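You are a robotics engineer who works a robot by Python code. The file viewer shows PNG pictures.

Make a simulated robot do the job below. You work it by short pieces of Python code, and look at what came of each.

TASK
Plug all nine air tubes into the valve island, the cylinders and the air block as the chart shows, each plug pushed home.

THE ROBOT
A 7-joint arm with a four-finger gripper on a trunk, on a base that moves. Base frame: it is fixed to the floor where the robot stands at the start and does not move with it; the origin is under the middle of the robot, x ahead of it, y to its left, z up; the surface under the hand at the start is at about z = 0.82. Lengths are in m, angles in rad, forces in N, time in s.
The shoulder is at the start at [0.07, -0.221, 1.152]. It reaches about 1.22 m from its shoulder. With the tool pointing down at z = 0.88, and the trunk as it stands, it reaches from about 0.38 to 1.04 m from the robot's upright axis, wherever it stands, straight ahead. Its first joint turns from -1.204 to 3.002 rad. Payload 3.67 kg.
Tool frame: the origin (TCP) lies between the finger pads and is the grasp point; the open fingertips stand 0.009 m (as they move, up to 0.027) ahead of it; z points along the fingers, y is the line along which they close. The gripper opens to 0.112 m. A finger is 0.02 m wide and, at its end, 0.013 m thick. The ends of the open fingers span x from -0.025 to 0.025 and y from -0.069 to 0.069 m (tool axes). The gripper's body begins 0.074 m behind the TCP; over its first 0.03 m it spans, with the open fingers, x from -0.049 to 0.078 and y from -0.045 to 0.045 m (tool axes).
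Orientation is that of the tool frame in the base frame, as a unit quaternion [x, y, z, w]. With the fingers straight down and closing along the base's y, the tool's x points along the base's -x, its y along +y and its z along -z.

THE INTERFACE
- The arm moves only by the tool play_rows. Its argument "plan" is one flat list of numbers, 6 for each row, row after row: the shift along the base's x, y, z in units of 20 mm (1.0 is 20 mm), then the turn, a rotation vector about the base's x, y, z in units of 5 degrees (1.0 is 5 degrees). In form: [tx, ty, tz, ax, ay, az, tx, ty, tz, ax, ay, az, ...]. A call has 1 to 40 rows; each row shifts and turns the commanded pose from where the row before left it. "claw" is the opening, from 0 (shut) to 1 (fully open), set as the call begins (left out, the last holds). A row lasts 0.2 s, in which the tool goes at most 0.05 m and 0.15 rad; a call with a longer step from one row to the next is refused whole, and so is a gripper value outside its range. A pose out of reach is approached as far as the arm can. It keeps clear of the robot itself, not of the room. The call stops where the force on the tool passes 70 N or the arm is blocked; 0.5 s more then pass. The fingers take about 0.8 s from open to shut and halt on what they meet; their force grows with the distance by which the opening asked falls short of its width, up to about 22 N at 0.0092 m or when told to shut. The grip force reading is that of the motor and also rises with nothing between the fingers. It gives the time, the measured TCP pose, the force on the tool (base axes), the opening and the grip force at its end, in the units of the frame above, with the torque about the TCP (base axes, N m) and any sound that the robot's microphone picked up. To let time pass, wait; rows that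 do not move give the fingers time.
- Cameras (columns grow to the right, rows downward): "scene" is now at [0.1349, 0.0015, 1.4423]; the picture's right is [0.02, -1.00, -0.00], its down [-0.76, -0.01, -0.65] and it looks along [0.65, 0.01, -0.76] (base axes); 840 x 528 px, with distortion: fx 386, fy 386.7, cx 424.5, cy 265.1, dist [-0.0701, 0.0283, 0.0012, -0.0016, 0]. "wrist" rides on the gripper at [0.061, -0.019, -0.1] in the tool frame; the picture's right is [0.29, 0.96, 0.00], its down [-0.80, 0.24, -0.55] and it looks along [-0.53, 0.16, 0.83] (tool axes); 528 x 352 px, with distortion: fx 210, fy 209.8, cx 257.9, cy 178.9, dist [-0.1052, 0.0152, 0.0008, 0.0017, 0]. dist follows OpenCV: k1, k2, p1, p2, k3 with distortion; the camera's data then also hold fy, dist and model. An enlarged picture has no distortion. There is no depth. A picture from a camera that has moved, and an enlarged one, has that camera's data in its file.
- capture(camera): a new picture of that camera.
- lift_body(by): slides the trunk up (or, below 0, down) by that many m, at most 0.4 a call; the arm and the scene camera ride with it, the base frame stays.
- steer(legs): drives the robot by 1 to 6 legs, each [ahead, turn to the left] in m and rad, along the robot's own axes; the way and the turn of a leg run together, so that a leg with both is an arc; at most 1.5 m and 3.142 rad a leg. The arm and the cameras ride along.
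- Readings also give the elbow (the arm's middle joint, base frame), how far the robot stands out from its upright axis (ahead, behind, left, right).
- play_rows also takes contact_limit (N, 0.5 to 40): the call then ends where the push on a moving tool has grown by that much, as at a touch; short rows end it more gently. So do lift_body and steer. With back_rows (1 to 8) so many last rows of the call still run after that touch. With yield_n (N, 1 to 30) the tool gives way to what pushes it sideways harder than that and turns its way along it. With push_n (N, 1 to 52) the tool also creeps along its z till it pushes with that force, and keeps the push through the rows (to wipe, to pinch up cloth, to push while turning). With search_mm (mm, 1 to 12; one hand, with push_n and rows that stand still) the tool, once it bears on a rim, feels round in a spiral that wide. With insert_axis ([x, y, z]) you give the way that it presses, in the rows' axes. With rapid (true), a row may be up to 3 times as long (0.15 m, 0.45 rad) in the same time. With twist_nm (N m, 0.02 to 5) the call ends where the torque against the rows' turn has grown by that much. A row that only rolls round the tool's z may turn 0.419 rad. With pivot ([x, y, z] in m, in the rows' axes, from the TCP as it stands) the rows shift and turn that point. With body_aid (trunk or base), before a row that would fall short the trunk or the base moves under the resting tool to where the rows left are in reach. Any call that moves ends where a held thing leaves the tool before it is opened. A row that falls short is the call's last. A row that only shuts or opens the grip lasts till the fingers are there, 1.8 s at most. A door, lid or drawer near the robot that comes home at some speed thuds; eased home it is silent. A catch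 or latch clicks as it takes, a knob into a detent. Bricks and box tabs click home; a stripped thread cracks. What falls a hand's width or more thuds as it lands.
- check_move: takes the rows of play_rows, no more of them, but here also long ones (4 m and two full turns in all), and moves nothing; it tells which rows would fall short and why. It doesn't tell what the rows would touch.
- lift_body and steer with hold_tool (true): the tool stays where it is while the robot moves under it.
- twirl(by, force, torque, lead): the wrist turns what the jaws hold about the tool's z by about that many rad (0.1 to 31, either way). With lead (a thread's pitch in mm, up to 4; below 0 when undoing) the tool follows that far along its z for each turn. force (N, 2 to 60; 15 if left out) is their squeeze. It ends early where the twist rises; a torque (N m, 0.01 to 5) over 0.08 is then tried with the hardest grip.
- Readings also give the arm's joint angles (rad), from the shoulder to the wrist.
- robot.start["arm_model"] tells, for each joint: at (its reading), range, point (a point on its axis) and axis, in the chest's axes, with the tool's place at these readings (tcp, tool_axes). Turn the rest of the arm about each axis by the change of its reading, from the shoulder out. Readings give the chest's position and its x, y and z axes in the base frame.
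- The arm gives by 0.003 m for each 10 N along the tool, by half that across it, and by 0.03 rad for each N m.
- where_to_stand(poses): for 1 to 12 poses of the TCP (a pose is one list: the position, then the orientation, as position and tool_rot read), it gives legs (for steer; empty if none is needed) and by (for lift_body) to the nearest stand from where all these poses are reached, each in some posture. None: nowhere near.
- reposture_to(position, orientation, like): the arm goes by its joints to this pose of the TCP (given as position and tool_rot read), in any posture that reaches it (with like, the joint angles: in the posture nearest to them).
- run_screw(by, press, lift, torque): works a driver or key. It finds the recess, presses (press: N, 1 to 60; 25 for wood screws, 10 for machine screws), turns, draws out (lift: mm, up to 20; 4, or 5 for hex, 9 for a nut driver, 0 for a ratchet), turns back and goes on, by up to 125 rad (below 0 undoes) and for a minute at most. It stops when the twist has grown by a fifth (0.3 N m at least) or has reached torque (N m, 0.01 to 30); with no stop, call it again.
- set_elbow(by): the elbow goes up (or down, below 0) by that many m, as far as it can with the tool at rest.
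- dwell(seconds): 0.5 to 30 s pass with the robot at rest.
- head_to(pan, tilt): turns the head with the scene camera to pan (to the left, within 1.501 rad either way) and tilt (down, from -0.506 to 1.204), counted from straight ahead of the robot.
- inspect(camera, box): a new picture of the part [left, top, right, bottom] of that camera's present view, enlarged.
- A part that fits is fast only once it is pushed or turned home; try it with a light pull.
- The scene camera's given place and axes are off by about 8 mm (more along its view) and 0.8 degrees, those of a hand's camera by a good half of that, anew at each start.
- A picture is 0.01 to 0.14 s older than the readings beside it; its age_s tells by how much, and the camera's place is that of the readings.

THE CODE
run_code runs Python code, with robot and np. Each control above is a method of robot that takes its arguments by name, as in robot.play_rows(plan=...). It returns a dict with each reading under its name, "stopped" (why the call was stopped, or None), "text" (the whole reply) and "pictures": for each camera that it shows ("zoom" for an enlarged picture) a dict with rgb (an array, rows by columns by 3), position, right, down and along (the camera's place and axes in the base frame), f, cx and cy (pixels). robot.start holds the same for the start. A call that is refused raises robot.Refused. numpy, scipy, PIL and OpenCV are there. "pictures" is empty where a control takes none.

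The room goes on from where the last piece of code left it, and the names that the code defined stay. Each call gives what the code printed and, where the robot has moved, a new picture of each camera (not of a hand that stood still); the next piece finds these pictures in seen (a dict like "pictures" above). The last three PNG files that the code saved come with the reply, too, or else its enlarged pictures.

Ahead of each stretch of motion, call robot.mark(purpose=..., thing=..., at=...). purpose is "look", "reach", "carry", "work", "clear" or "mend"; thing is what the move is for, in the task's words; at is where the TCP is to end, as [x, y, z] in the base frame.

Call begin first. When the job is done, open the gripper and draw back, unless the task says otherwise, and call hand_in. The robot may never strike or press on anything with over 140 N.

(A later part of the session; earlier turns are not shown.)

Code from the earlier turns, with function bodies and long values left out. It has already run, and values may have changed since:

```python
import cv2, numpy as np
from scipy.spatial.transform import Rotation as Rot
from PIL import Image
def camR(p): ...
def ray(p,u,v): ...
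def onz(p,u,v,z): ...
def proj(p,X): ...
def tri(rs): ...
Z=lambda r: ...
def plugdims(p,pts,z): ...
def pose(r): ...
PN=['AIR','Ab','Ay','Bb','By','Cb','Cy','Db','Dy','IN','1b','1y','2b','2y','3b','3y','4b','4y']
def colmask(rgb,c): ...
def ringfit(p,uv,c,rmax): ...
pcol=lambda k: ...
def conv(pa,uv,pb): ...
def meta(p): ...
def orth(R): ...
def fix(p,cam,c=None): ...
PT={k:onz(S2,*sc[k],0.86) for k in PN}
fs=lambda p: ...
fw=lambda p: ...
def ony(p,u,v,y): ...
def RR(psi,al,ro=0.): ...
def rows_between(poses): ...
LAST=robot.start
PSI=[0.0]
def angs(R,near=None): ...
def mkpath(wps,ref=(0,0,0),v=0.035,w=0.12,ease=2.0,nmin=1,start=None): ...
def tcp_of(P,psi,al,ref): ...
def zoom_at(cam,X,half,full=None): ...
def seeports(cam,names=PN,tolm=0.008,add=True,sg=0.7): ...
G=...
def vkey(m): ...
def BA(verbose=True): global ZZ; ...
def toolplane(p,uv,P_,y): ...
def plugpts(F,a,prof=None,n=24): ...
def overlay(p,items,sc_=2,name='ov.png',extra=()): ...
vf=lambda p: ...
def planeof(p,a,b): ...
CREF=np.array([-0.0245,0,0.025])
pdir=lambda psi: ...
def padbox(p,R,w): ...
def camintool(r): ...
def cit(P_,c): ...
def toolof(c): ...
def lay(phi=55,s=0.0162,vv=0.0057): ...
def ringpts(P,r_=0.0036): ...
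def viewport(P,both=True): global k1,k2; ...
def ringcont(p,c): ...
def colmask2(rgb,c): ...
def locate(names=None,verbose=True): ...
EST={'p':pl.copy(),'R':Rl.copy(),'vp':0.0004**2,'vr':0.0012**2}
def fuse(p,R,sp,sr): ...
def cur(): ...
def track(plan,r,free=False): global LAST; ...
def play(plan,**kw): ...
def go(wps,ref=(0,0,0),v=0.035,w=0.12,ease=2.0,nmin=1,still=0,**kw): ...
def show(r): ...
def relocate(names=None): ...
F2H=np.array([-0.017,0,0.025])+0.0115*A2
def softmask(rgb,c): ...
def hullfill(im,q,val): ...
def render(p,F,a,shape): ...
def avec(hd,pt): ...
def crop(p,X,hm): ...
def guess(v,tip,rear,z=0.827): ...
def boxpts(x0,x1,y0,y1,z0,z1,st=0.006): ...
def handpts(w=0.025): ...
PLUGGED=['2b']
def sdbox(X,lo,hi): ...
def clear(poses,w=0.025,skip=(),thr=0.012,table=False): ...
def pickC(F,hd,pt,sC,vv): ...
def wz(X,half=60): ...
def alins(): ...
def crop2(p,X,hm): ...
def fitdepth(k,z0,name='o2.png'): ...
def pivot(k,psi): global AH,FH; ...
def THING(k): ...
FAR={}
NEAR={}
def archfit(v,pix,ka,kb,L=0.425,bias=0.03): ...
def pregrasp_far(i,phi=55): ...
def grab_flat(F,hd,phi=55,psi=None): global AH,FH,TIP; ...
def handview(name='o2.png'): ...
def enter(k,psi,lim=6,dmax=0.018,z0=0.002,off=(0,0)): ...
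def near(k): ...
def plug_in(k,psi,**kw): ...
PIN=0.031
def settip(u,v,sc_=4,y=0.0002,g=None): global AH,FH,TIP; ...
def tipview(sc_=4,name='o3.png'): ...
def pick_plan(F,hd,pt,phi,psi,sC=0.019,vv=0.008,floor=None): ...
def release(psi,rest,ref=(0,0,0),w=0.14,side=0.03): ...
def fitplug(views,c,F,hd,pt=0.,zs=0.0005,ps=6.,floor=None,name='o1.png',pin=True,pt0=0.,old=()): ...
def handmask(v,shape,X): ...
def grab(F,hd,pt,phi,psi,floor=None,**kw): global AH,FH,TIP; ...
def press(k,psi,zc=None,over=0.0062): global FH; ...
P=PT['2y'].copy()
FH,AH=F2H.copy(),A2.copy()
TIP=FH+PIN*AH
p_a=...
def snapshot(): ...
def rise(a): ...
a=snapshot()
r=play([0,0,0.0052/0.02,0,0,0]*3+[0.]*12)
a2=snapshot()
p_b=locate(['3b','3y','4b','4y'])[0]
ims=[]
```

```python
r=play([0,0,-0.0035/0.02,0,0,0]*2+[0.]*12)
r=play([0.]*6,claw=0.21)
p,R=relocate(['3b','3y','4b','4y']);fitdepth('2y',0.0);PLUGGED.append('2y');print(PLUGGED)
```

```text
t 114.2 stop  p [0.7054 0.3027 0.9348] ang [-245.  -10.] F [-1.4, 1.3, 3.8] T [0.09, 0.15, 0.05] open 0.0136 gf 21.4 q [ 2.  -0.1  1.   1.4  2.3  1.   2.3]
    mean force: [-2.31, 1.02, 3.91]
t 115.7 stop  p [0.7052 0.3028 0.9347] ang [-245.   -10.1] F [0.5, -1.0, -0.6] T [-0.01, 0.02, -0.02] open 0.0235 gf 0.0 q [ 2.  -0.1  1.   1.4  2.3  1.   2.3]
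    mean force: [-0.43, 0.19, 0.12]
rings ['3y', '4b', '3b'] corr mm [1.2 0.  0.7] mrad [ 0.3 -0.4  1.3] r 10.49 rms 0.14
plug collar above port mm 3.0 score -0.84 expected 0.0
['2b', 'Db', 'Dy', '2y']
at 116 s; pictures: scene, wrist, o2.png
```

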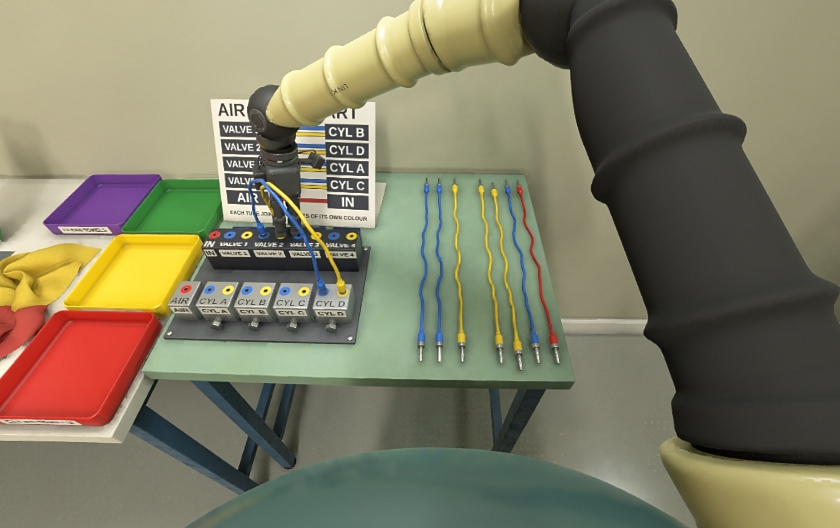

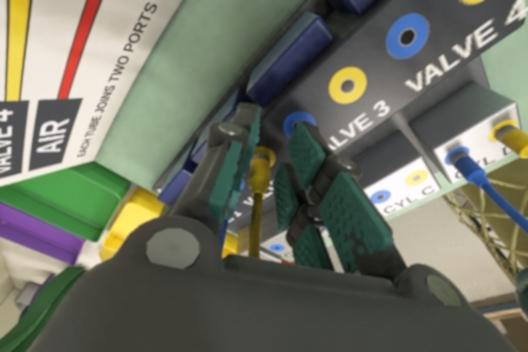

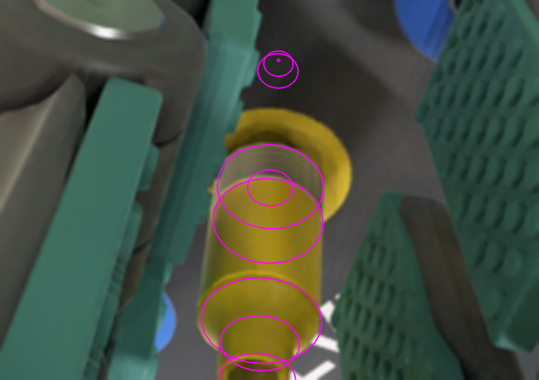

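```python
RN=['3b','3y','4b','4y']
def hz(): 
    return np.mean([locate(RN,False)[0][2],pose(LAST)[0][2]*0+locate(RN,False)[0][2]])
r=play([0.]*6,claw=0.0);z_a=locate(RN,False)[0][2]
r=play([0,0,-0.0025/0.02,0,0,0]*2+[0.]*12);z_b=locate(RN,False)[0][2]
r=play([0,0,-0.003/0.02,0,0,0]*2+[0.]*12);z_c=locate(RN,False)[0][2]
print(z_a,z_b,z_c)
v=crop2(fs(zoom_at('s',P+[0,0,0.02],70)),P+[0,0,0.02],0.035);overlay(v,[(P,(0,0,-1.))],sc_=2.5,name='o1.png')
```

```text
t 116.7 stop  p [0.7053 0.3027 0.9347] ang [-245.   -10.1] F [-1.3, 0.2, -0.3] T [-0.03, 0.0, 0.01] open 0.0136 gf 22.1 q [ 2.  -0.1  1.   1.4  2.3  1.   2.3]
    mean force: [-0.16, 0.11, 0.39]
t 117.5 stop  p [0.7052 0.3026 0.9302] ang [-245.   -10.3] F [-1.1, 0.1, 10.1] T [0.2, 0.11, 0.06] open 0.0136 gf 21.9 q [ 2.  -0.1  1.   1.4  2.3  1.   2.3]
    mean force: [-0.58, 0.87, 10.78]
t 118.4 stop  p [0.7045 0.3022 0.9319] ang [-245.   -11.1] F [1.6, 0.4, 23.3] T [0.34, 0.19, 0.01] open 0.0136 gf 21.5 q [ 2.  -0.1  1.   1.4  2.3  1.   2.3]
    mean force: [0.86, 0.32, 22.93]
0.9343221629582894 0.932735579075576 0.932102236577043
at 118 s; pictures: scene, wrist, o1.png
```

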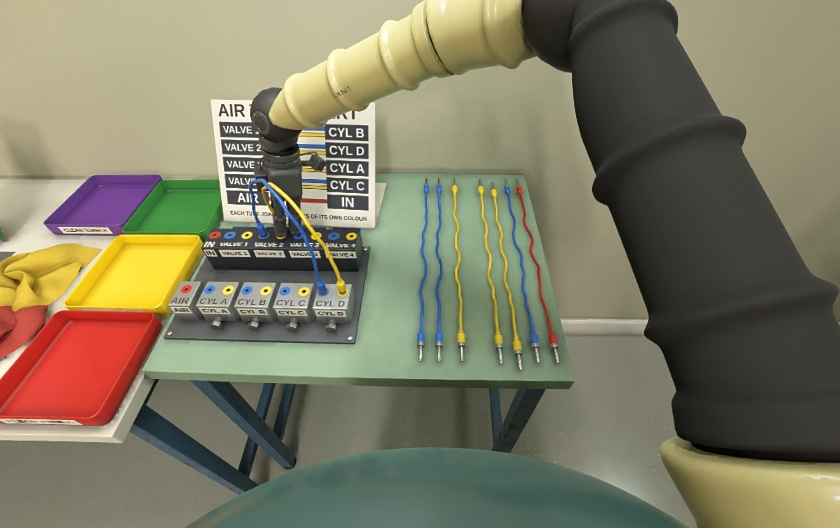

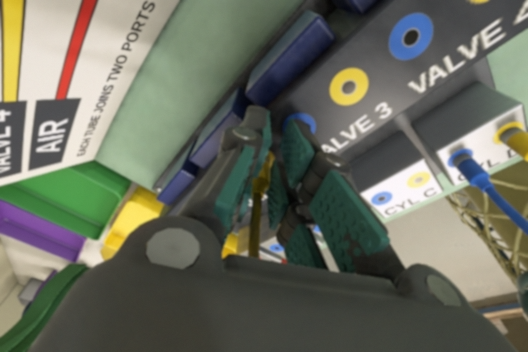

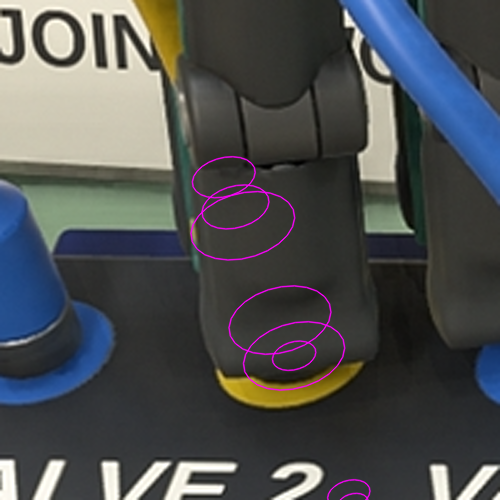

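```python
log=[]
for dz in(0.0115,0.002,0.0015):
    r=play([0,0,dz/2/0.02,0,0,0]*2+[0.]*12);log.append((r['mean force'][2],round((locate(RN,False)[0][2]-z_c)*1000,1)))
    if r['mean force'][2]<-7: break
print(log)
v=crop2(fs(zoom_at('s',P+[0,0,0.02],70)),P+[0,0,0.02],0.035);overlay(v,[(P,(0,0,-1.))],sc_=2.5,name='o1.png')
```

```text
t 119.3 stop  p [0.7043 0.3032 0.9314] ang [-244.9   -9.8] F [-2.8, 1.3, 0.3] T [0.05, 0.07, 0.05] open 0.0136 gf 21.8 q [ 2.  -0.1  1.   1.4  2.3  1.   2.3]
    mean force: [-1.28, 0.34, 0.33]
t 120.2 stop  p [0.7044 0.3033 0.9324] ang [-244.9   -9.7] F [-3.3, 1.0, -2.3] T [-0.08, 0.03, 0.03] open 0.0136 gf 21.6 q [ 2.  -0.1  1.   1.4  2.3  1.   2.3]
    mean force: [-1.66, 0.42, -1.19]
t 121.1 stop  p [0.7044 0.3033 0.9333] ang [-244.9   -9.6] F [-2.5, -0.3, -3.8] T [-0.18, 0.05, 0.11] open 0.0136 gf 21.6 q [ 2.  -0.1  1.   1.4  2.3  1.   2.3]
    mean force: [-2.43, -0.43, -4.07]
[(0.33, np.float64(-0.0)), (-1.19, np.float64(0.1)), (-4.07, np.float64(0.4))]
at 121 s; pictures: scene, wrist, o1.png
```

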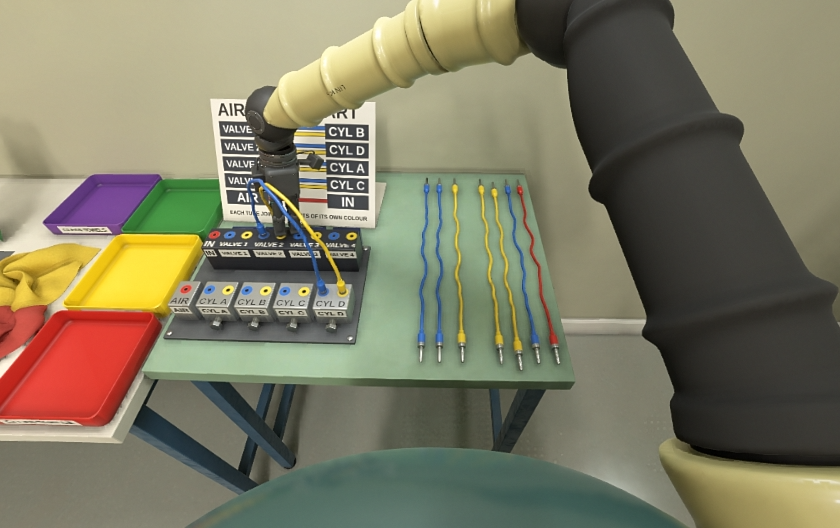

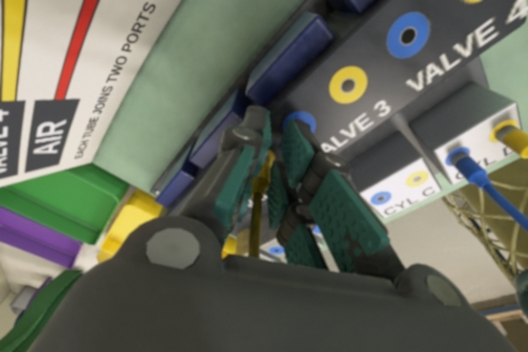

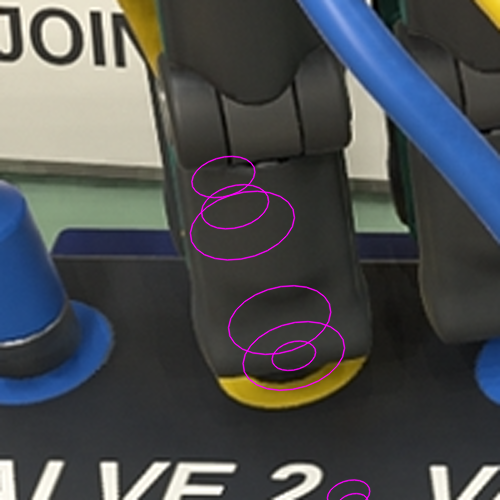

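```python
r=play([0,0,0.002/0.02,0,0,0]+[0.]*12);print(r['mean force'][2],round((locate(RN,False)[0][2]-z_c)*1000,1))
v=crop2(fs(zoom_at('s',P+[0,0,0.02],70)),P+[0,0,0.02],0.035);overlay(v,[(P,(0,0,-1.))],sc_=2.5,name='o1.png')
```

```text
t 121.8 stop  p [0.7045 0.3035 0.9351] ang [-244.9   -9.6] F [-2.6, -1.8, -4.1] T [-0.2, 0.01, 0.08] open 0.0136 gf 22.1 q [ 2.  -0.1  1.   1.4  2.3  1.   2.3]
    mean force: [-2.14, -0.77, -4.38]
-4.38 2.9
at 122 s; pictures: scene, wrist, o1.png
```

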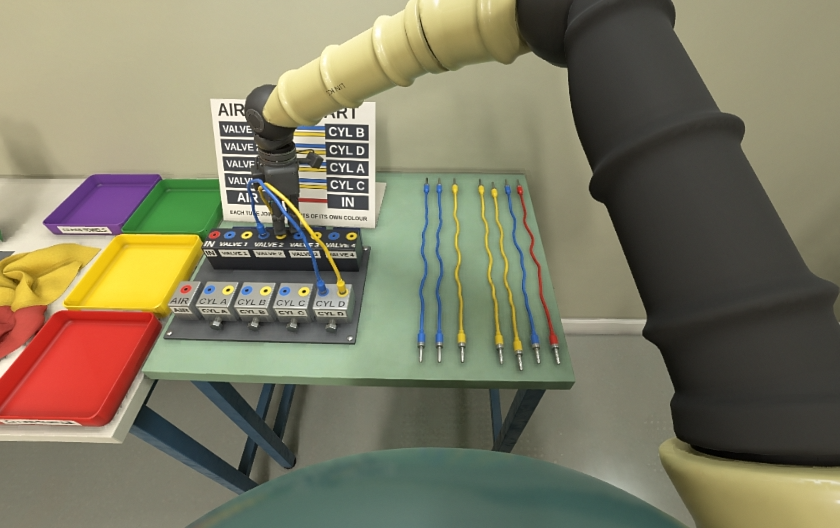

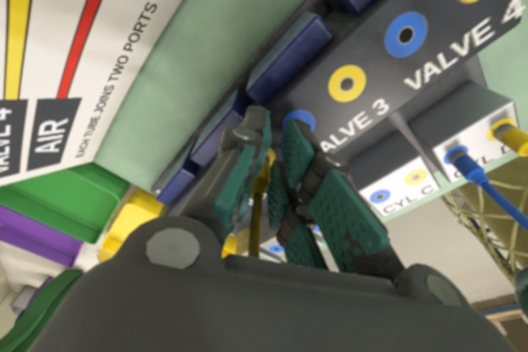

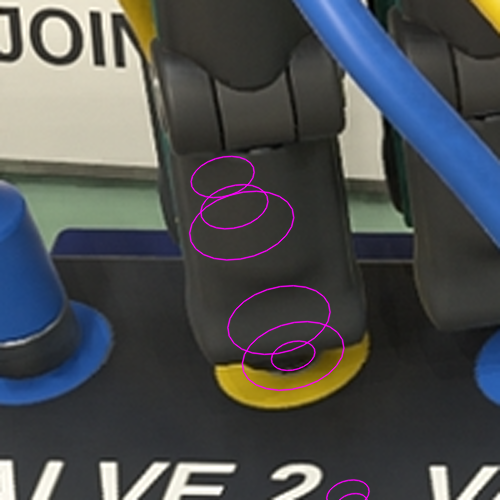

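```python
r=play([0,0,0.002/0.02,0,0,0]+[0.]*12);print(r['mean force'][2],round((locate(RN,False)[0][2]-z_c)*1000,1))
```

```text
t 122.5 stop  p [0.7046 0.3034 0.9369] ang [-244.9   -9.6] F [-1.8, 1.2, -10.8] T [-0.12, 0.0, 0.06] open 0.0136 gf 21.7 q [ 2.  -0.1  1.   1.4  2.3  1.   2.3]
    mean force: [-1.97, 0.84, -8.42]
-8.42 4.4
at 123 s; pictures: scene, wrist, 459_zoom.png, 460_zoom.png, 461_zoom.png
```

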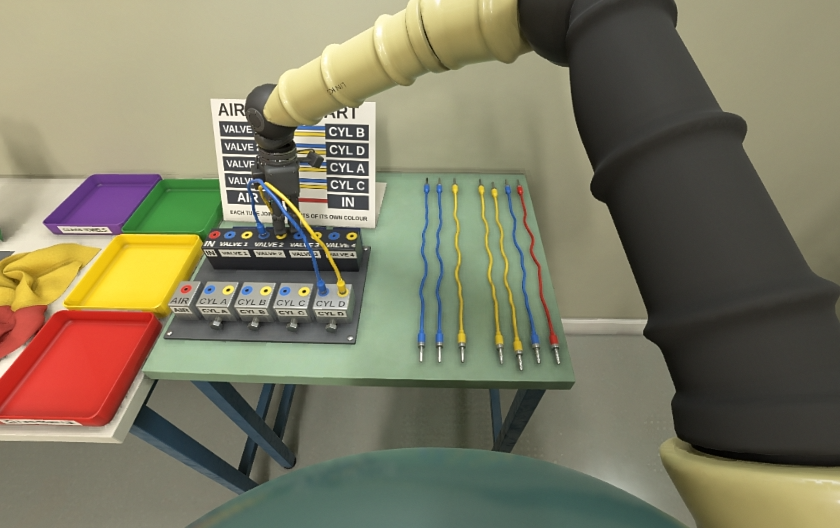

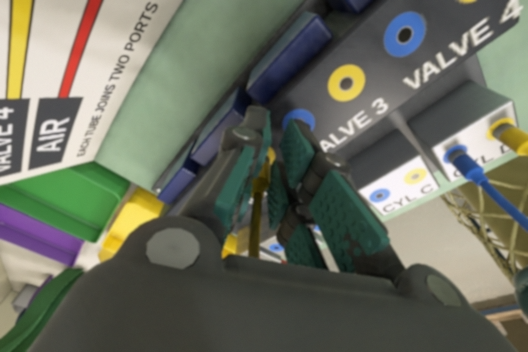

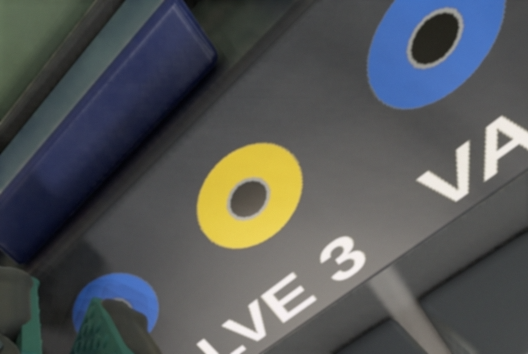

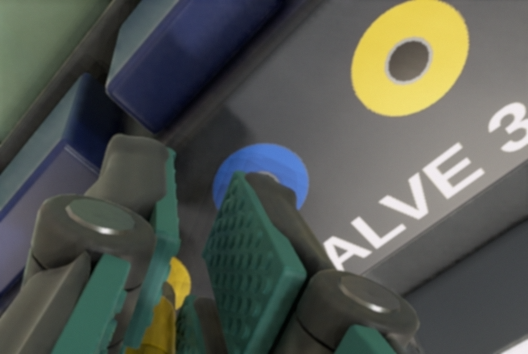

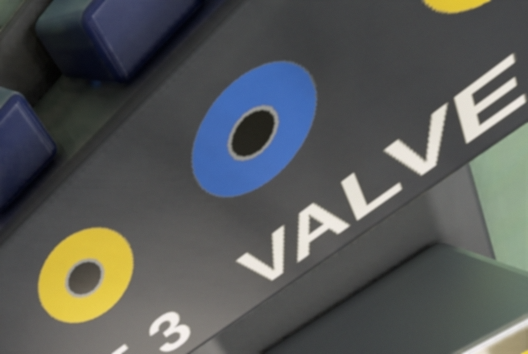

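```python
r=play([-0.0002/0.02,0,0.008/0.02,0,0,0]*3+[0.]*12)
p,R=relocate(RN);print('tip',p+R@TIP-P);q=tipview()
```

```text
t 124.0 stop  p [0.706  0.3014 0.964 ] ang [-244.9   -9.7] F [0.3, 0.3, -0.9] T [-0.02, 0.01, -0.01] open 0.0136 gf 21.8 q [ 2.  -0.1  1.   1.4  2.4  1.   2.3]
    mean force: [0.2, -0.07, 0.05] | heard: pop
rings ['3y', '4b', '3b'] corr mm [ 0.6  0.1 -0.5] mrad [ 0.4 -0.3  1.1] r 10.5 rms 0.13
tip [ 0.0003 -0.0012  0.0003]
pred [270. 302.] radius px 34.1
at 124 s; pictures: scene, wrist, o3.png
```

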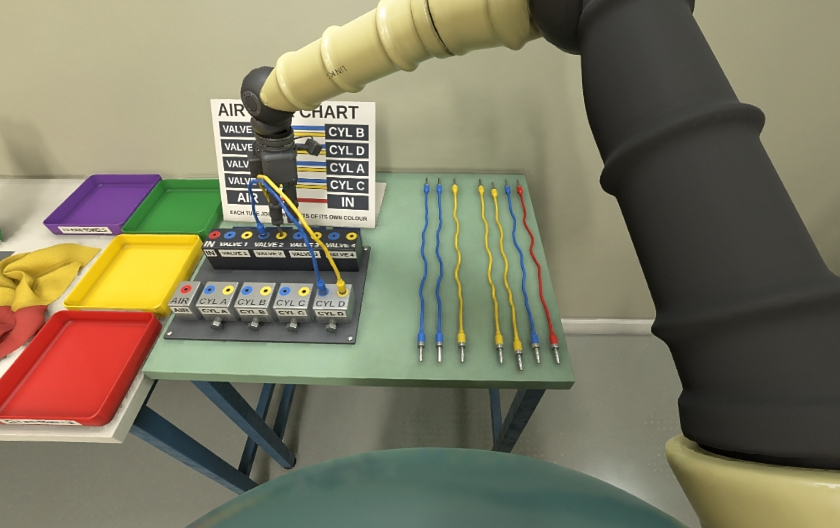

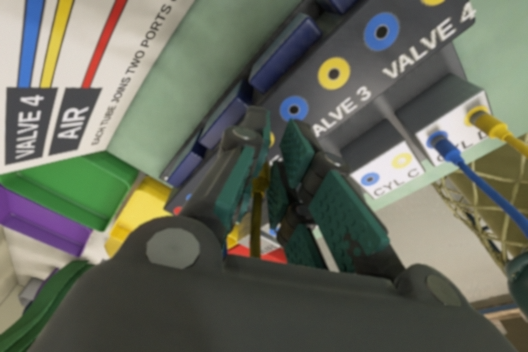

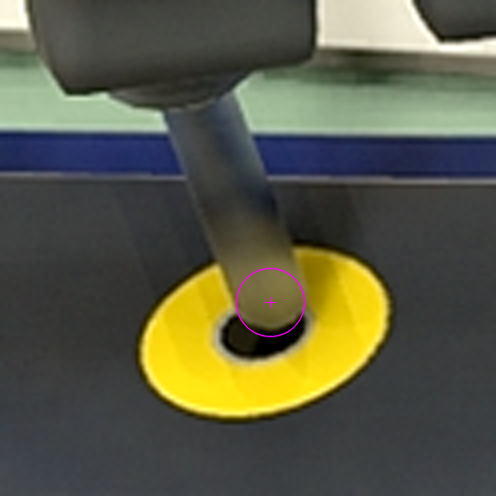

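```python
Po=P+[-0.0006,0,0]
r=go([(Po+[0,0,-0.001],-245,-10),(Po+[0,0,-0.024],-245,-10)],ref=TIP,v=0.005,ease=1,still=2,contact_limit=12)
if not r['stopped']:
    r=go([(Po+[0,0,-0.007],-245,-10)],ref=FH,v=0.005,ease=1,still=2,contact_limit=24)
    z_c=locate(RN,False)[0][2];print(z_c);fz=r['mean force'][2]
    up=fz*0.0005+0.0022
    r=play([0,0,up/2/0.02,0,0,0]*2+[0.]*12);print(r['mean force'][2],round((locate(RN,False)[0][2]-z_c)*1000,1))
```

```text
t 126.0 stop  p [0.7052 0.3014 0.9427] ang [-245.1  -10.2] F [2.1, -1.2, 10.4] T [0.12, 0.0, -0.01] open 0.0136 gf 21.6 q [ 2.  -0.1  1.   1.4  2.3  1.   2.3]
    mean force: [2.19, 0.23, 10.11]
    ref [0.6963 0.3207 0.8785] err mm [ 0.4 -0.4  3.5] inn [ 0.4 -0.6  3.4]
t 127.6 stop  p [0.7042 0.3026 0.9315] ang [-245.1  -11. ] F [2.6, -1.9, 23.8] T [0.3, 0.15, -0.03] open 0.0136 gf 22.1 q [ 2.  -0.1  1.   1.4  2.3  1.   2.3]
    mean force: [1.81, -2.49, 23.55] | heard: snap
    ref [0.6952 0.3224 0.8986] err mm [-0.7  1.2  6.6] inn [-0.6  0.6  6.2]
0.9315020533784331
t 128.5 stop  p [0.705  0.3036 0.9322] ang [-245.2   -9.9] F [0.2, -1.0, -8.5] T [-0.19, -0.16, -0.02] open 0.0136 gf 21.8 q [ 2.  -0.1  1.   1.4  2.3  1.   2.3]
    mean force: [2.19, -1.1, -8.17]
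-8.17 0.6
at 129 s; pictures: scene, wrist, 481_zoom.png, 482_zoom.png, 483_zoom.png
```

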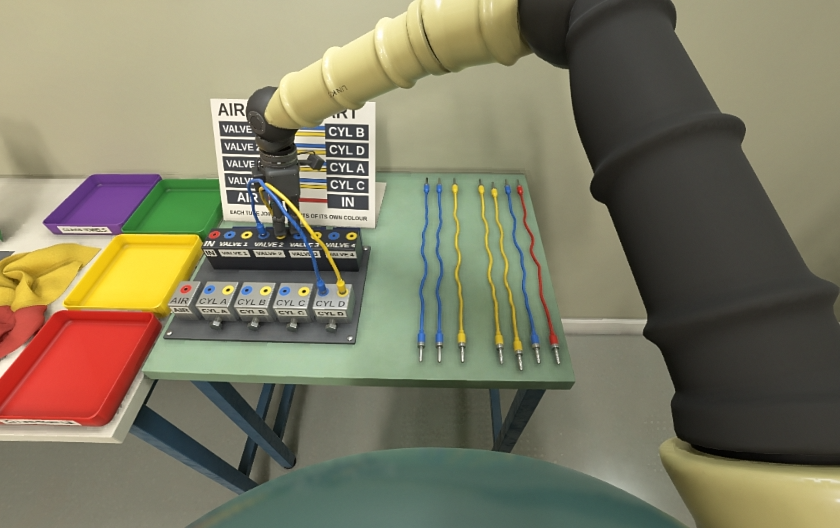

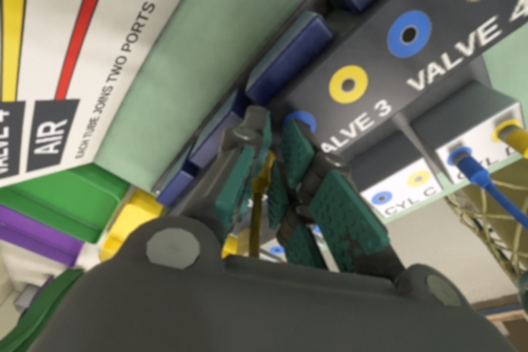

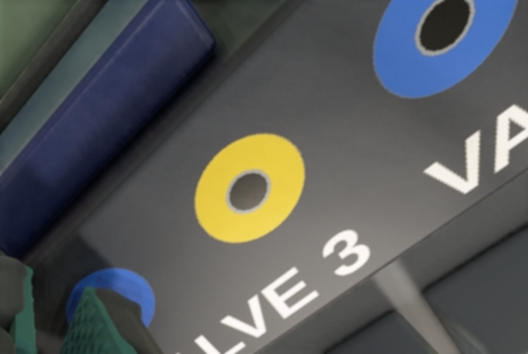

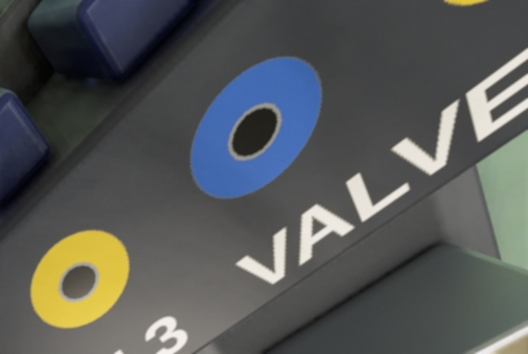

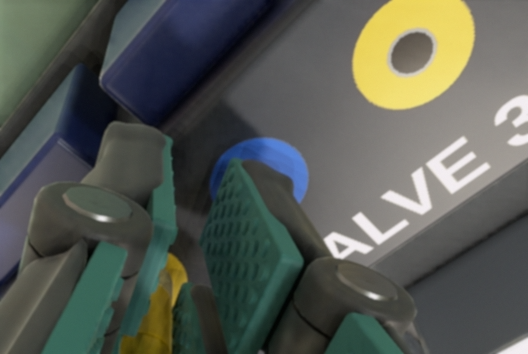

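```python
def go(wps,ref=(0,0,0),v=0.035,w=0.12,ease=2.0,nmin=1,still=0,**kw):
    poses,psi=mkpath(wps,ref,v,w,ease,nmin);rows=rows_between(poses)+[0.]*6*still
    while rows:
        ch,rows=rows[:240],rows[240:]
        r=robot.play_rows(plan=ch,**kw);track(ch,r,'push_n' in kw)
        if r['stopped']: break
        if rows and 'heard' in r['text']: print('   first part:',[l for l in r['text'].split('\n') if 'heard' in l])
    PSI[0]=angs(pose(r)[1],psi if not r['stopped'] else (psi+PSI[0])/2)[0];show(r)
    p,R=cur();print('    ref',p+R@np.array(ref),'err mm',np.round((p+R@np.array(ref)-np.array(wps[-1][0]))*1000,1));return r
def letgo(down=0.003,claw=0.21): return play([0,0,-down/0.02,0,0,0]+[0.]*18,claw=claw)
robot.mark(purpose='clear',thing='yellow tube plug in valve 2',at=[0.74,0.22,0.99])
r=letgo()
if r['opening']>0.02:
    i=4;Ct,wps=pregrasp_far(i)
    wps=release(-245,[(np.array([0.77,0.15,0.985]),-220,12),(np.array([0.86,0.0,0.92]),-192,42),wps[-1]],CREF)
    ps,_=mkpath(wps,CREF);print(clear(ps[2:],thr=0.025))
    robot.mark(purpose='reach',thing='far plug of yellow tube for valve 1',at=tcp_of(Ct,-180,55,CREF))
    r=go(wps,ref=CREF)
    k1=wz(FAR[i]);Fn,hd,pt=fitplug([k1],'y',FAR[i],0,0,ps=1,zs=0.0003,pin=False);print((Fn-FAR[i])*1000)
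def seat(names,name='o2.png',cam='s'):
    """height of each plug's collar over its port, from the scene camera"""
    ims=[];out={}
    for k in names:
        P=PT[k];v=crop2(fs(zoom_at('s',P+[0,0,.015],70)) if cam=='s' else wz(P+[0,0,.015],44),P+[0,0,0.014],0.026);oc=softmask(v['rgb'],pcol(k));res=[]
        for z in np.arange(-0.003,0.022,0.00025):
            mc,mm=render(v,P+[0,0,z],np.array([0,0,-1.]),oc.shape);col=np.zeros(oc.shape,np.uint8);hullfill(col,np.concatenate([proj(v,c) for c in plugpts(P+[0,0,z],(0,0,-1.),[(0,.007),(.007,.007)],16)]),255)
            res.append(((mc*(1-2*oc)).sum()+(col/255.*(1-mc)*(2*oc-1)).sum(),z))
        c,z=min(res);out[k]=round(z*1000,2);sc_=220/v['rgb'].shape[0];im=cv2.resize(v['rgb'],(220,220),interpolation=cv2.INTER_CUBIC).copy();cv2.putText(im,k,(3,16),0,0.6,(255,0,255),2);ims.append(im)
    while len(ims)%min(len(names),5): ims.append(ims[0]*0)
    n=min(len(names),5);Image.fromarray(np.concatenate([np.concatenate(ims[j:j+n],1) for j in range(0,len(ims),n)])).save(name);print(out);return out
seat(PLUGGED);
```

```text
t 129.4 stop  p [0.7035 0.3035 0.934 ] ang [-245.2   -9.9] F [-0.7, -1.6, 0.0] T [0.01, 0.03, -0.01] open 0.0237 gf 0.0 q [ 2.  -0.1  1.   1.4  2.3  1.   2.3]
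    mean force: [0.1, 0.0, 0.22]
{('finger', '2y'): (0.0096, 0)}
t 133.8 stop  p [ 0.9388 -0.0521  0.8728] ang [-180.1   55. ] F [0.6, -0.7, -0.3] T [0.0, 0.01, 0.02] open 0.0237 gf 0.0 q [2.  0.2 0.5 1.7 0.6 0.7 2.3]
    ref [ 0.9452 -0.0522  0.8384] err mm [ 1.1 -1.5 -4.1]
plug F [ 0.9686 -0.0506  0.8268] heading -0.6 pitch 0.0 cost -347
[ 0.8613  0.051  -0.2217]
{'2b': np.float64(2.0), 'Db': np.float64(1.5), 'Dy': np.float64(2.0), '2y': np.float64(1.5)}
at 134 s; pictures: scene, wrist, o1.png, o2.png
```

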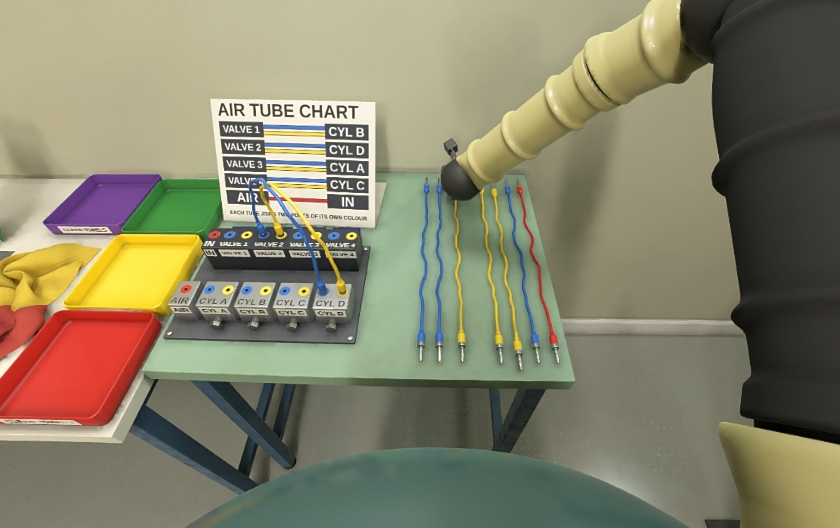

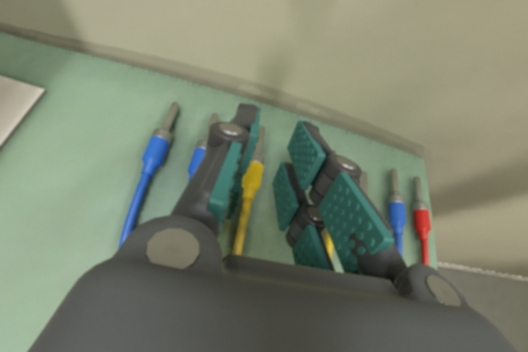

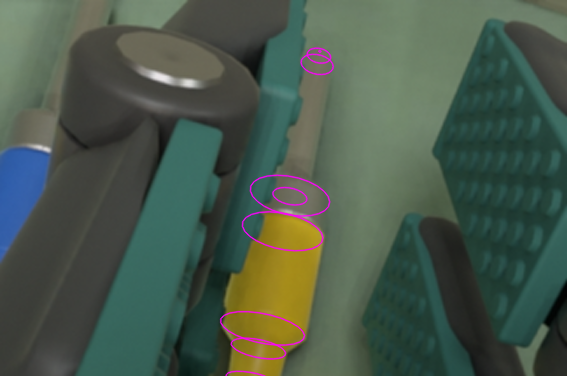

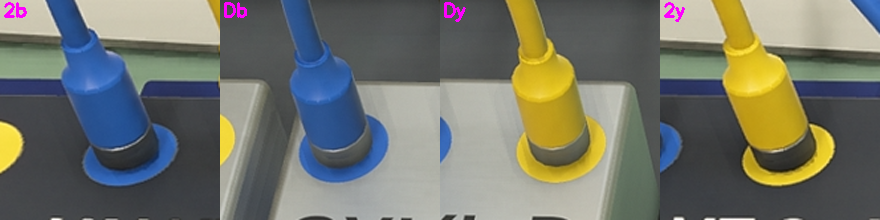

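```python
def grab_flat(F,hd,phi=55,psi=None):
    global FH,AH,TIP
    psi=hd+180+360*np.round((PSI[0]-hd-180)/360) if psi is None else psi
    sC=0.0255-0.0057*np.tan(np.radians(phi));Ct=F-sC*avec(hd,0);Ct[2]=F[2]-0.007
    r=go([(Ct+[0,0,0.008],psi,phi),(Ct+[0,0,-0.003],psi,phi)],ref=CREF,v=0.005,ease=1,contact_limit=2.5)
    p,R=cur();C=p+R@CREF;FH,AH=lay(phi,(F-C)@avec(hd,0));FH[1]=-0.0002;TIP=FH+PIN*AH;print('C',C,'FH',FH)
    r=play([0.]*6,claw=0.0);return 0.012<r['opening']<0.015
def chk(wps,ref,w=0.12,step=2,start=None):
    ps,_=mkpath(wps,ref,w=w,start=start);pp=([cur()] if start is not None else [])+ps[::step]+[ps[-1]];pp=pp if len(pp)<=41 else [pp[int(j)] for j in np.linspace(0,len(pp)-1,41)]
    c=robot.check_move(plan=rows_between(pp));print(len(ps),'rows;',c['text'][:600]);return 'every row' in c['text']
y0=Fn[1];FHn,AHn=lay()
lift=[(Fn+[-0.004,0,0.04],-180,55),(np.array([0.90,y0-0.006,1.02]),-180,55),(np.array([0.76,y0-0.006,1.20]),-175,50),(np.array([0.62,y0,1.335]),-160,42),(np.array([0.50,0.15,1.345]),-120,35),(np.array([0.40,0.36,1.31]),-90,25)]
P=PT['1y'].copy()
down=[(np.array([0.40,0.375,1.18]),-85,0),(np.array([0.55,0.41,1.07]),-72,-25),(P+[-0.01,0.003,0.06],-60,-35),(P+[0,0,0.035],-60,-35)]
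if chk(lift+down,FHn,start=(Fn-RR(-180,55)@FHn,RR(-180,55))) and grab_flat(Fn,0):
    robot.mark(purpose='carry',thing=THING('1y'),at=tcp_of(P+[0,0,0.004],-60,-35,TIP))
    r=go(lift,ref=FH,ease=3)
```

```text
51 rows; would fall short: row 22, 23, 24, 25, 26, 27 (row 22: joint 2 at its end (1 is at the shoulder); short by 0.019 m and 0.035 rad; no clear posture reaches the last pose from here; it does with the tool turned by [0.227, 0.14, 0.0] rad about the base axes; with body_aid the robot looks for a place from which the rows are in reach)
at 134 s; pictures: scene, wrist
```

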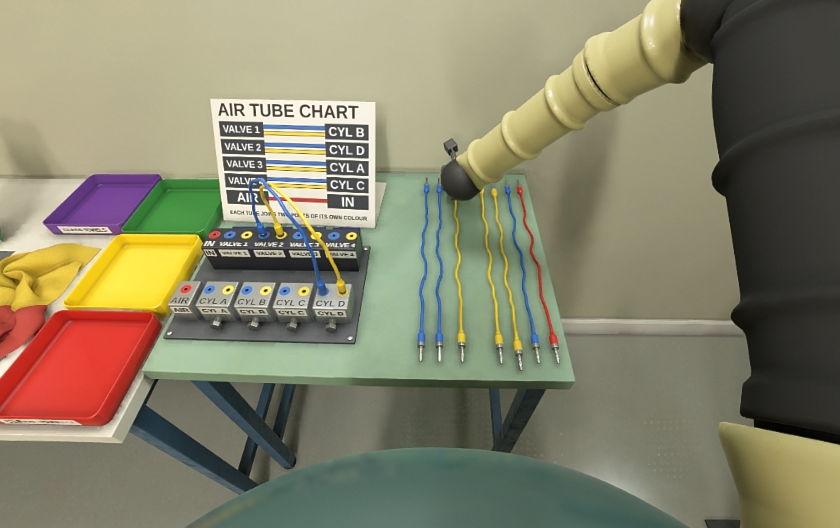

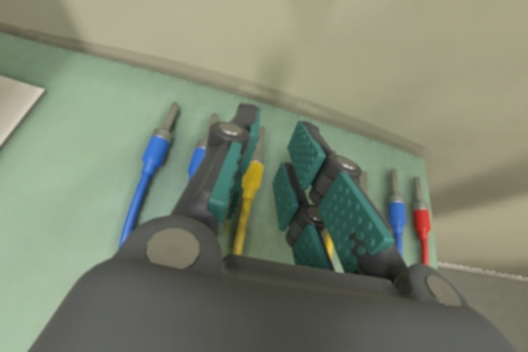

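```python
def chk_turned(seq,th):
    Q=Rot.from_euler('z',-th).as_matrix();pp=[cur()]+[(Q@p_,Q@R_) for p_,R_ in seq];c=robot.check_move(plan=rows_between(pp));return c['text'][:150]
def at(P,psi,al,ref): return (np.array(P)-RR(psi,al)@ref,RR(psi,al))
for th in(0.0,0.2,0.35):
    for k,psi in(('1y',-40),('1b',-40),('IN',-20),('IN',-40),('AIR',-20),('Ab',-20)):
        seq=[at([.8,0,1.05],-150,30,FHn),at([.6,.1,1.1],-80,0,FHn),at([.55,.35,1.05],psi,-20,FHn),at(PT[k]+[0,0,.06],psi,-35,FHn),at(PT[k]+[0,0,.018],psi,-35,FHn),at(PT[k],psi,-10,F2H)]
        print(th,k,psi,chk_turned(seq,th))
```

```text
0.0 1y -40 every row is in reach
0.0 1b -40 would fall short: row 4, 5, 6 (row 4: joint 2 at its end (1 is at the shoulder); short by 0.054 m and 0.07 rad; another posture of the arm reaches the
0.0 IN -20 would fall short: row 4, 5, 6 (row 4: joint 2 at its end (1 is at the shoulder); short by 0.03 m and 0.035 rad; another posture of the arm reaches the
0.0 IN -40 would fall short: row 4, 5, 6 (row 4: joint 2 at its end (1 is at the shoulder); short by 0.092 m and 0.122 rad; no clear posture reaches the last pos
0.0 AIR -20 would fall short: row 4, 5, 6 (row 4: joint 2 at its end (1 is at the shoulder); short by 0.055 m and 0.087 rad; the last pose is in reach with the tr
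0.0 Ab -20 every row is in reach
0.2 1y -40 every row is in reach
0.2 1b -40 every row is in reach
0.2 IN -20 every row is in reach
0.2 IN -40 every row is in reach
0.2 AIR -20 every row is in reach
0.2 Ab -20 every row is in reach
0.35 1y -40 every row is in reach
0.35 1b -40 every row is in reach
0.35 IN -20 every row is in reach
0.35 IN -40 every row is in reach
0.35 AIR -20 every row is in reach
0.35 Ab -20 every row is in reach
at 134 s; pictures: scene, wrist
```

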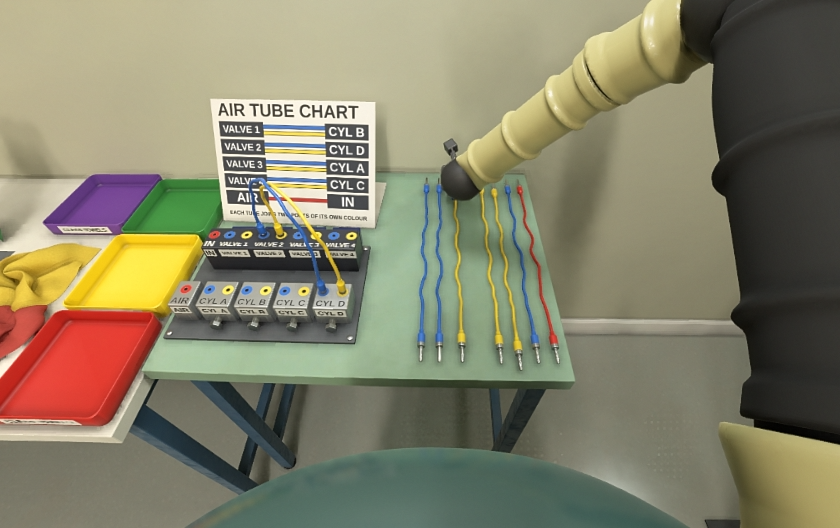

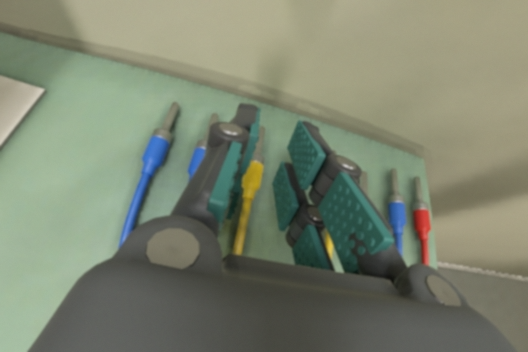

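```python
for seq in ([at([.8,-.1,1.0],-150,30,FHn),at(FAR[8],-180,55,FHn)],[at([.7,-.1,1.0],-90,10,FHn),at([.55,-.15,1.0],0,30,FHn),at(NEAR[8],0,55,FHn)],[at([.75,0.1,1.0],-220,0,FHn),at(PT['4y']+[0,0,.02],-245,-35,FHn)],[at([.7,-.1,1.0],-90,10,FHn),at([.5,.1,1.0],0,10,FHn),at([.38,.3,.78],10,20,FHn)]):
    print(chk_turned(seq,0.25))
def steer(legs,**kw):
    global LAST
    r=robot.steer(legs=legs,**kw);track([0.]*6,r,True);EST['vr']=1.;fuse(*toolof(robot.capture(camera='wrist')['pictures']['wrist']),0.001,0.002);PSI[0]=angs(cur()[1])[0];show(r);print(r['robot x, y, heading']);return r
if grab_flat(Fn,0):
    robot.mark(purpose='carry',thing=THING('1y'),at=tcp_of(P+[0,0,0.004],-45,-35,TIP))
    r=go(lift[:3]+[(np.array([0.61,y0,1.345]),-160,42)],ref=FH,ease=3)
    k3=robot.capture(camera='scene')['pictures']['scene']
```

```text
every row is in reach
every row is in reach
every row is in reach
every row is in reach
t 135.6 stop stopped in row 6: the force on the tool changed by as much as was aske p [ 0.944  -0.0506  0.8564] ang [-180.   55.] F [-0.1, -0.2, 2.2] T [0.02, 0.01, -0.01] open 0.0237 gf 0.1 q [2.  0.2 0.5 1.6 0.6 0.7 2.3]
    ref [ 0.9504 -0.0506  0.8219] err mm [-0.8  0.   5.2]
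C [ 0.9504 -0.0506  0.8219] FH [-0.0094 -0.0002  0.0366]
t 136.2 stop  p [ 0.9436 -0.0501  0.8562] ang [-180.    54.9] F [-0.2, 0.0, -0.3] T [-0.02, 0.02, 0.01] open 0.0135 gf 22.0 q [2.  0.2 0.5 1.6 0.6 0.7 2.3]
    mean force: [-0.01, -0.16, 0.8]
t 141.1 stop  p [ 0.5949 -0.0542  1.3803] ang [-160.1   42.1] F [0.0, 0.4, -0.3] T [0.04, -0.01, 0.02] open 0.0135 gf 21.5 q [2.7 0.7 1.2 2.1 1.9 1.1 1. ]
    ref [ 0.6113 -0.0481  1.3468] err mm [1.3 2.5 1.8]
at 141 s; pictures: scene, wrist
```

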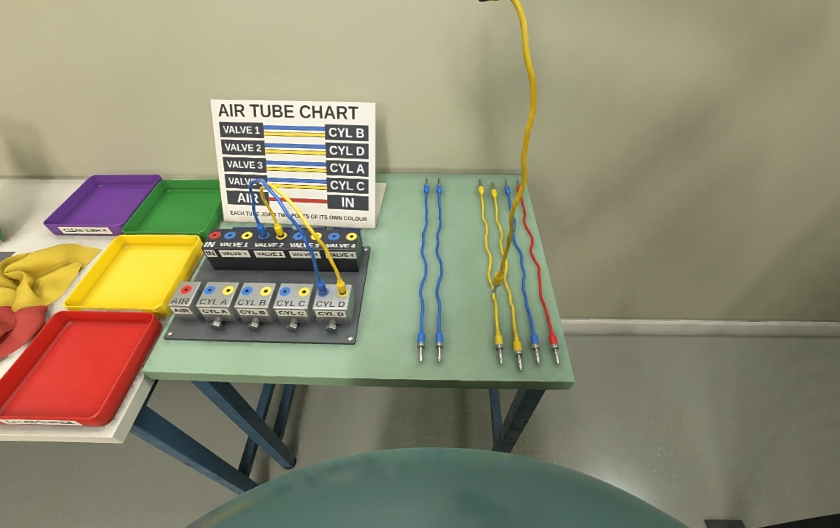

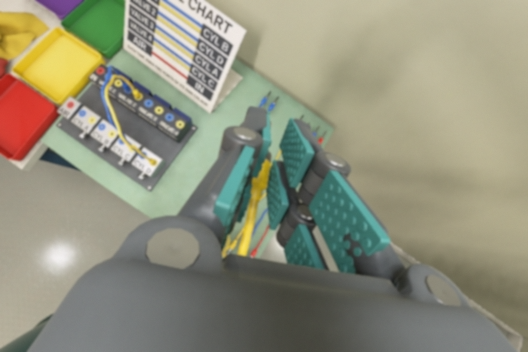

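```python
r=steer([[0.0,0.25]])
d=seeports('s',[n for n in PN if n not in PLUGGED],add=False)
print(robot.capture(camera='scene')['pictures']['scene']['position'],r['chest position'],r['head pan, tilt'])
```

```text
t 145.7 stop  p [0.5904 0.0899 1.3798] ang [-145.9   42.1] F [-0.3, -0.1, 0.4] T [0.03, -0.03, -0.04] open 0.0135 gf 21.9 q [2.7 0.7 1.2 2.1 1.9 1.1 1. ]
[0.0007, -0.0012, 0.24]
AIR [ 0.7 -0.4]; Ab [ 0.7 -0.4]; Ay [ 0.7 -0.4]; Bb [ 0.6 -0.4]; By [ 0.6 -0.3]; Cb [ 0.6 -0.4]; Cy [ 0.6 -0.3]; IN [ 0.7 -0.3]; 1b [ 0.7 -0.4]; 1y [ 0.6 -0.3]; 3b [ 0.7 -0.4]; 4b [ 0.7 -0.3]; 4y [ 0.7 -0.3]; 
[0.1308 0.0333 1.4471] [-0.0, -0.0005, 1.1565] [0.019, 0.857]
at 147 s; pictures: scene, wrist, 537_zoom.png, 538_zoom.png, 539_zoom.png
```

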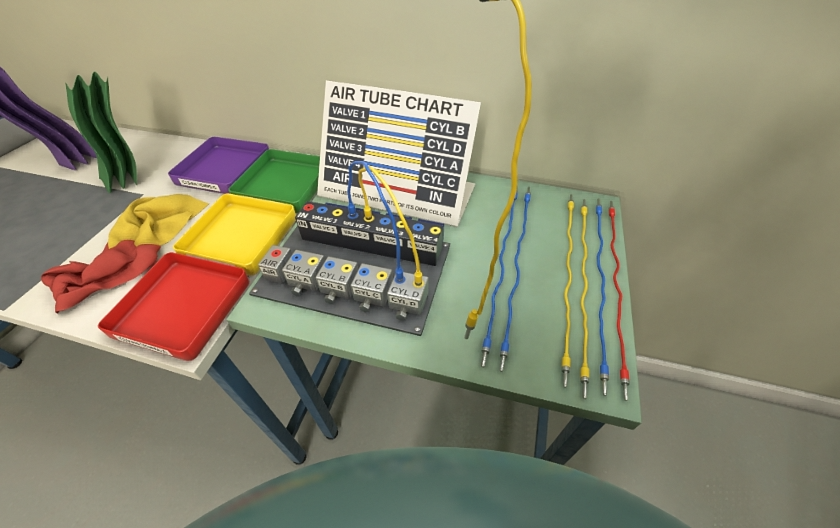

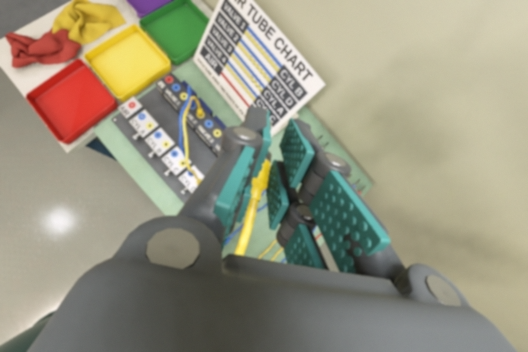

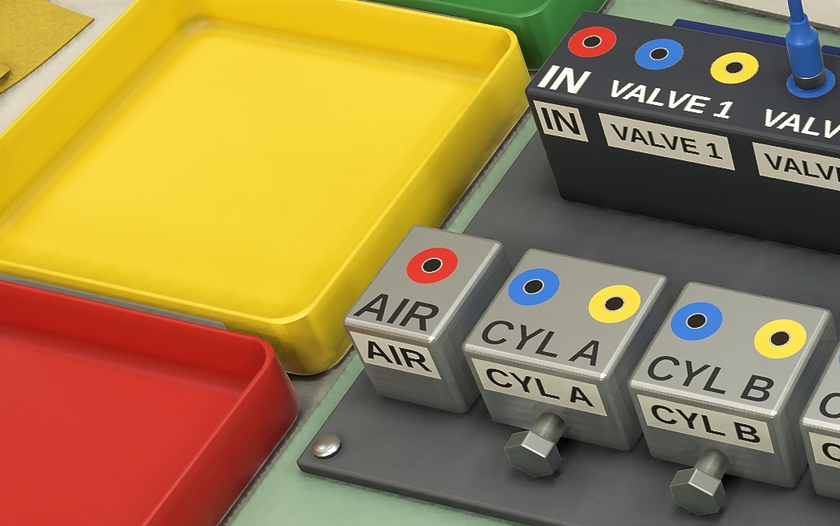

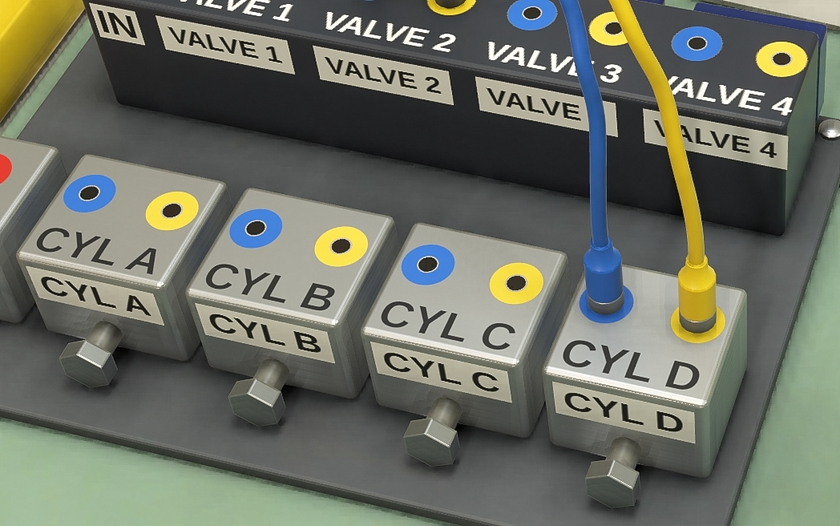

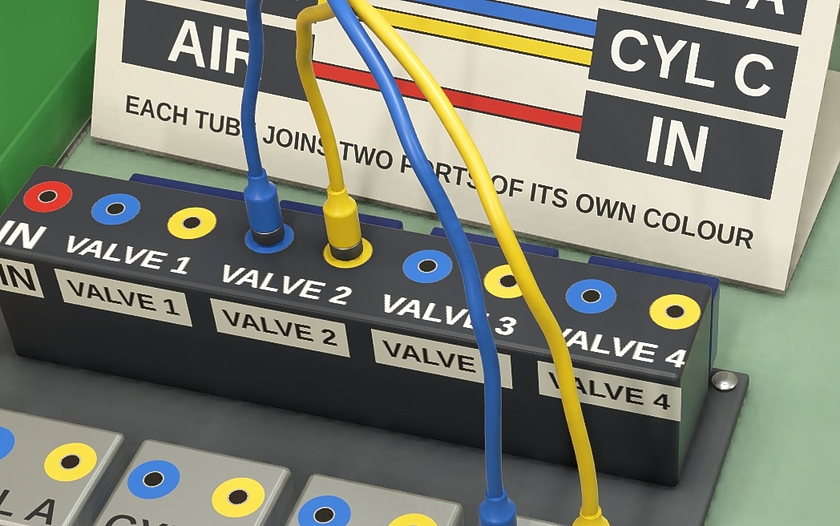

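```python
for k,(m,uv) in d.items(): G.append(('s',k,m,uv,0.7))
old=dict(PT);s=BA(False);print({k:np.round((PT[k]-old[k])*1000,1) for k in('1y','IN','Ab','4y','Cy')})
P=PT['1y'].copy()
mid=[(np.array([0.49,0.24,1.345]),-118,34),(np.array([0.405,0.36,1.30]),-92,24),(np.array([0.395,0.385,1.17]),-85,0)]
down=[(np.array([0.54,0.41,1.07]),-68,-25),(P+[-0.012,0.003,0.065],-47,-35),(P+[0,0,0.047],-45,-35),(P+[0,0,0.035],-45,-35)]
if chk(mid+down,FH):
    r=go(mid,ref=FH,v=0.028,ease=3)
```

```text
cost 42.0 n 188 
s [-0.0053  0.0021 -0.0075  0.0143 -0.0075  0.0002] [0.001  0.0009 0.0007 0.0012 0.0017 0.0008] 
w [-0.0064  0.0033  0.0026  0.004   0.0023 -0.0028] [0.0007 0.0005 0.0008 0.0017 0.0017 0.0015] 
z [0.8794 0.8996 0.8277] [0.0009 0.0009 0.001 ]
{'1y': array([ 0. , -0.7,  0.5]), 'IN': array([ 0.2, -0.9,  0.5]), 'Ab': array([ 0.5, -0.6,  0.6]), '4y': array([-0.5,  0. ,  0.5]), 'Cy': array([0.1, 0. , 0.6])}
29 rows; every row is in reach
t 153.7 stop  p [0.3938 0.3946 1.2071] ang [-85.3  -0.2] F [-0.8, 0.7, -0.8] T [0.04, -0.02, -0.01] open 0.0135 gf 21.6 q [2.3 0.  1.4 1.7 2.3 1.4 0.2]
    ref [0.3944 0.3851 1.1706] err mm [-0.6  0.1  0.6]
at 154 s; pictures: scene, wrist
```

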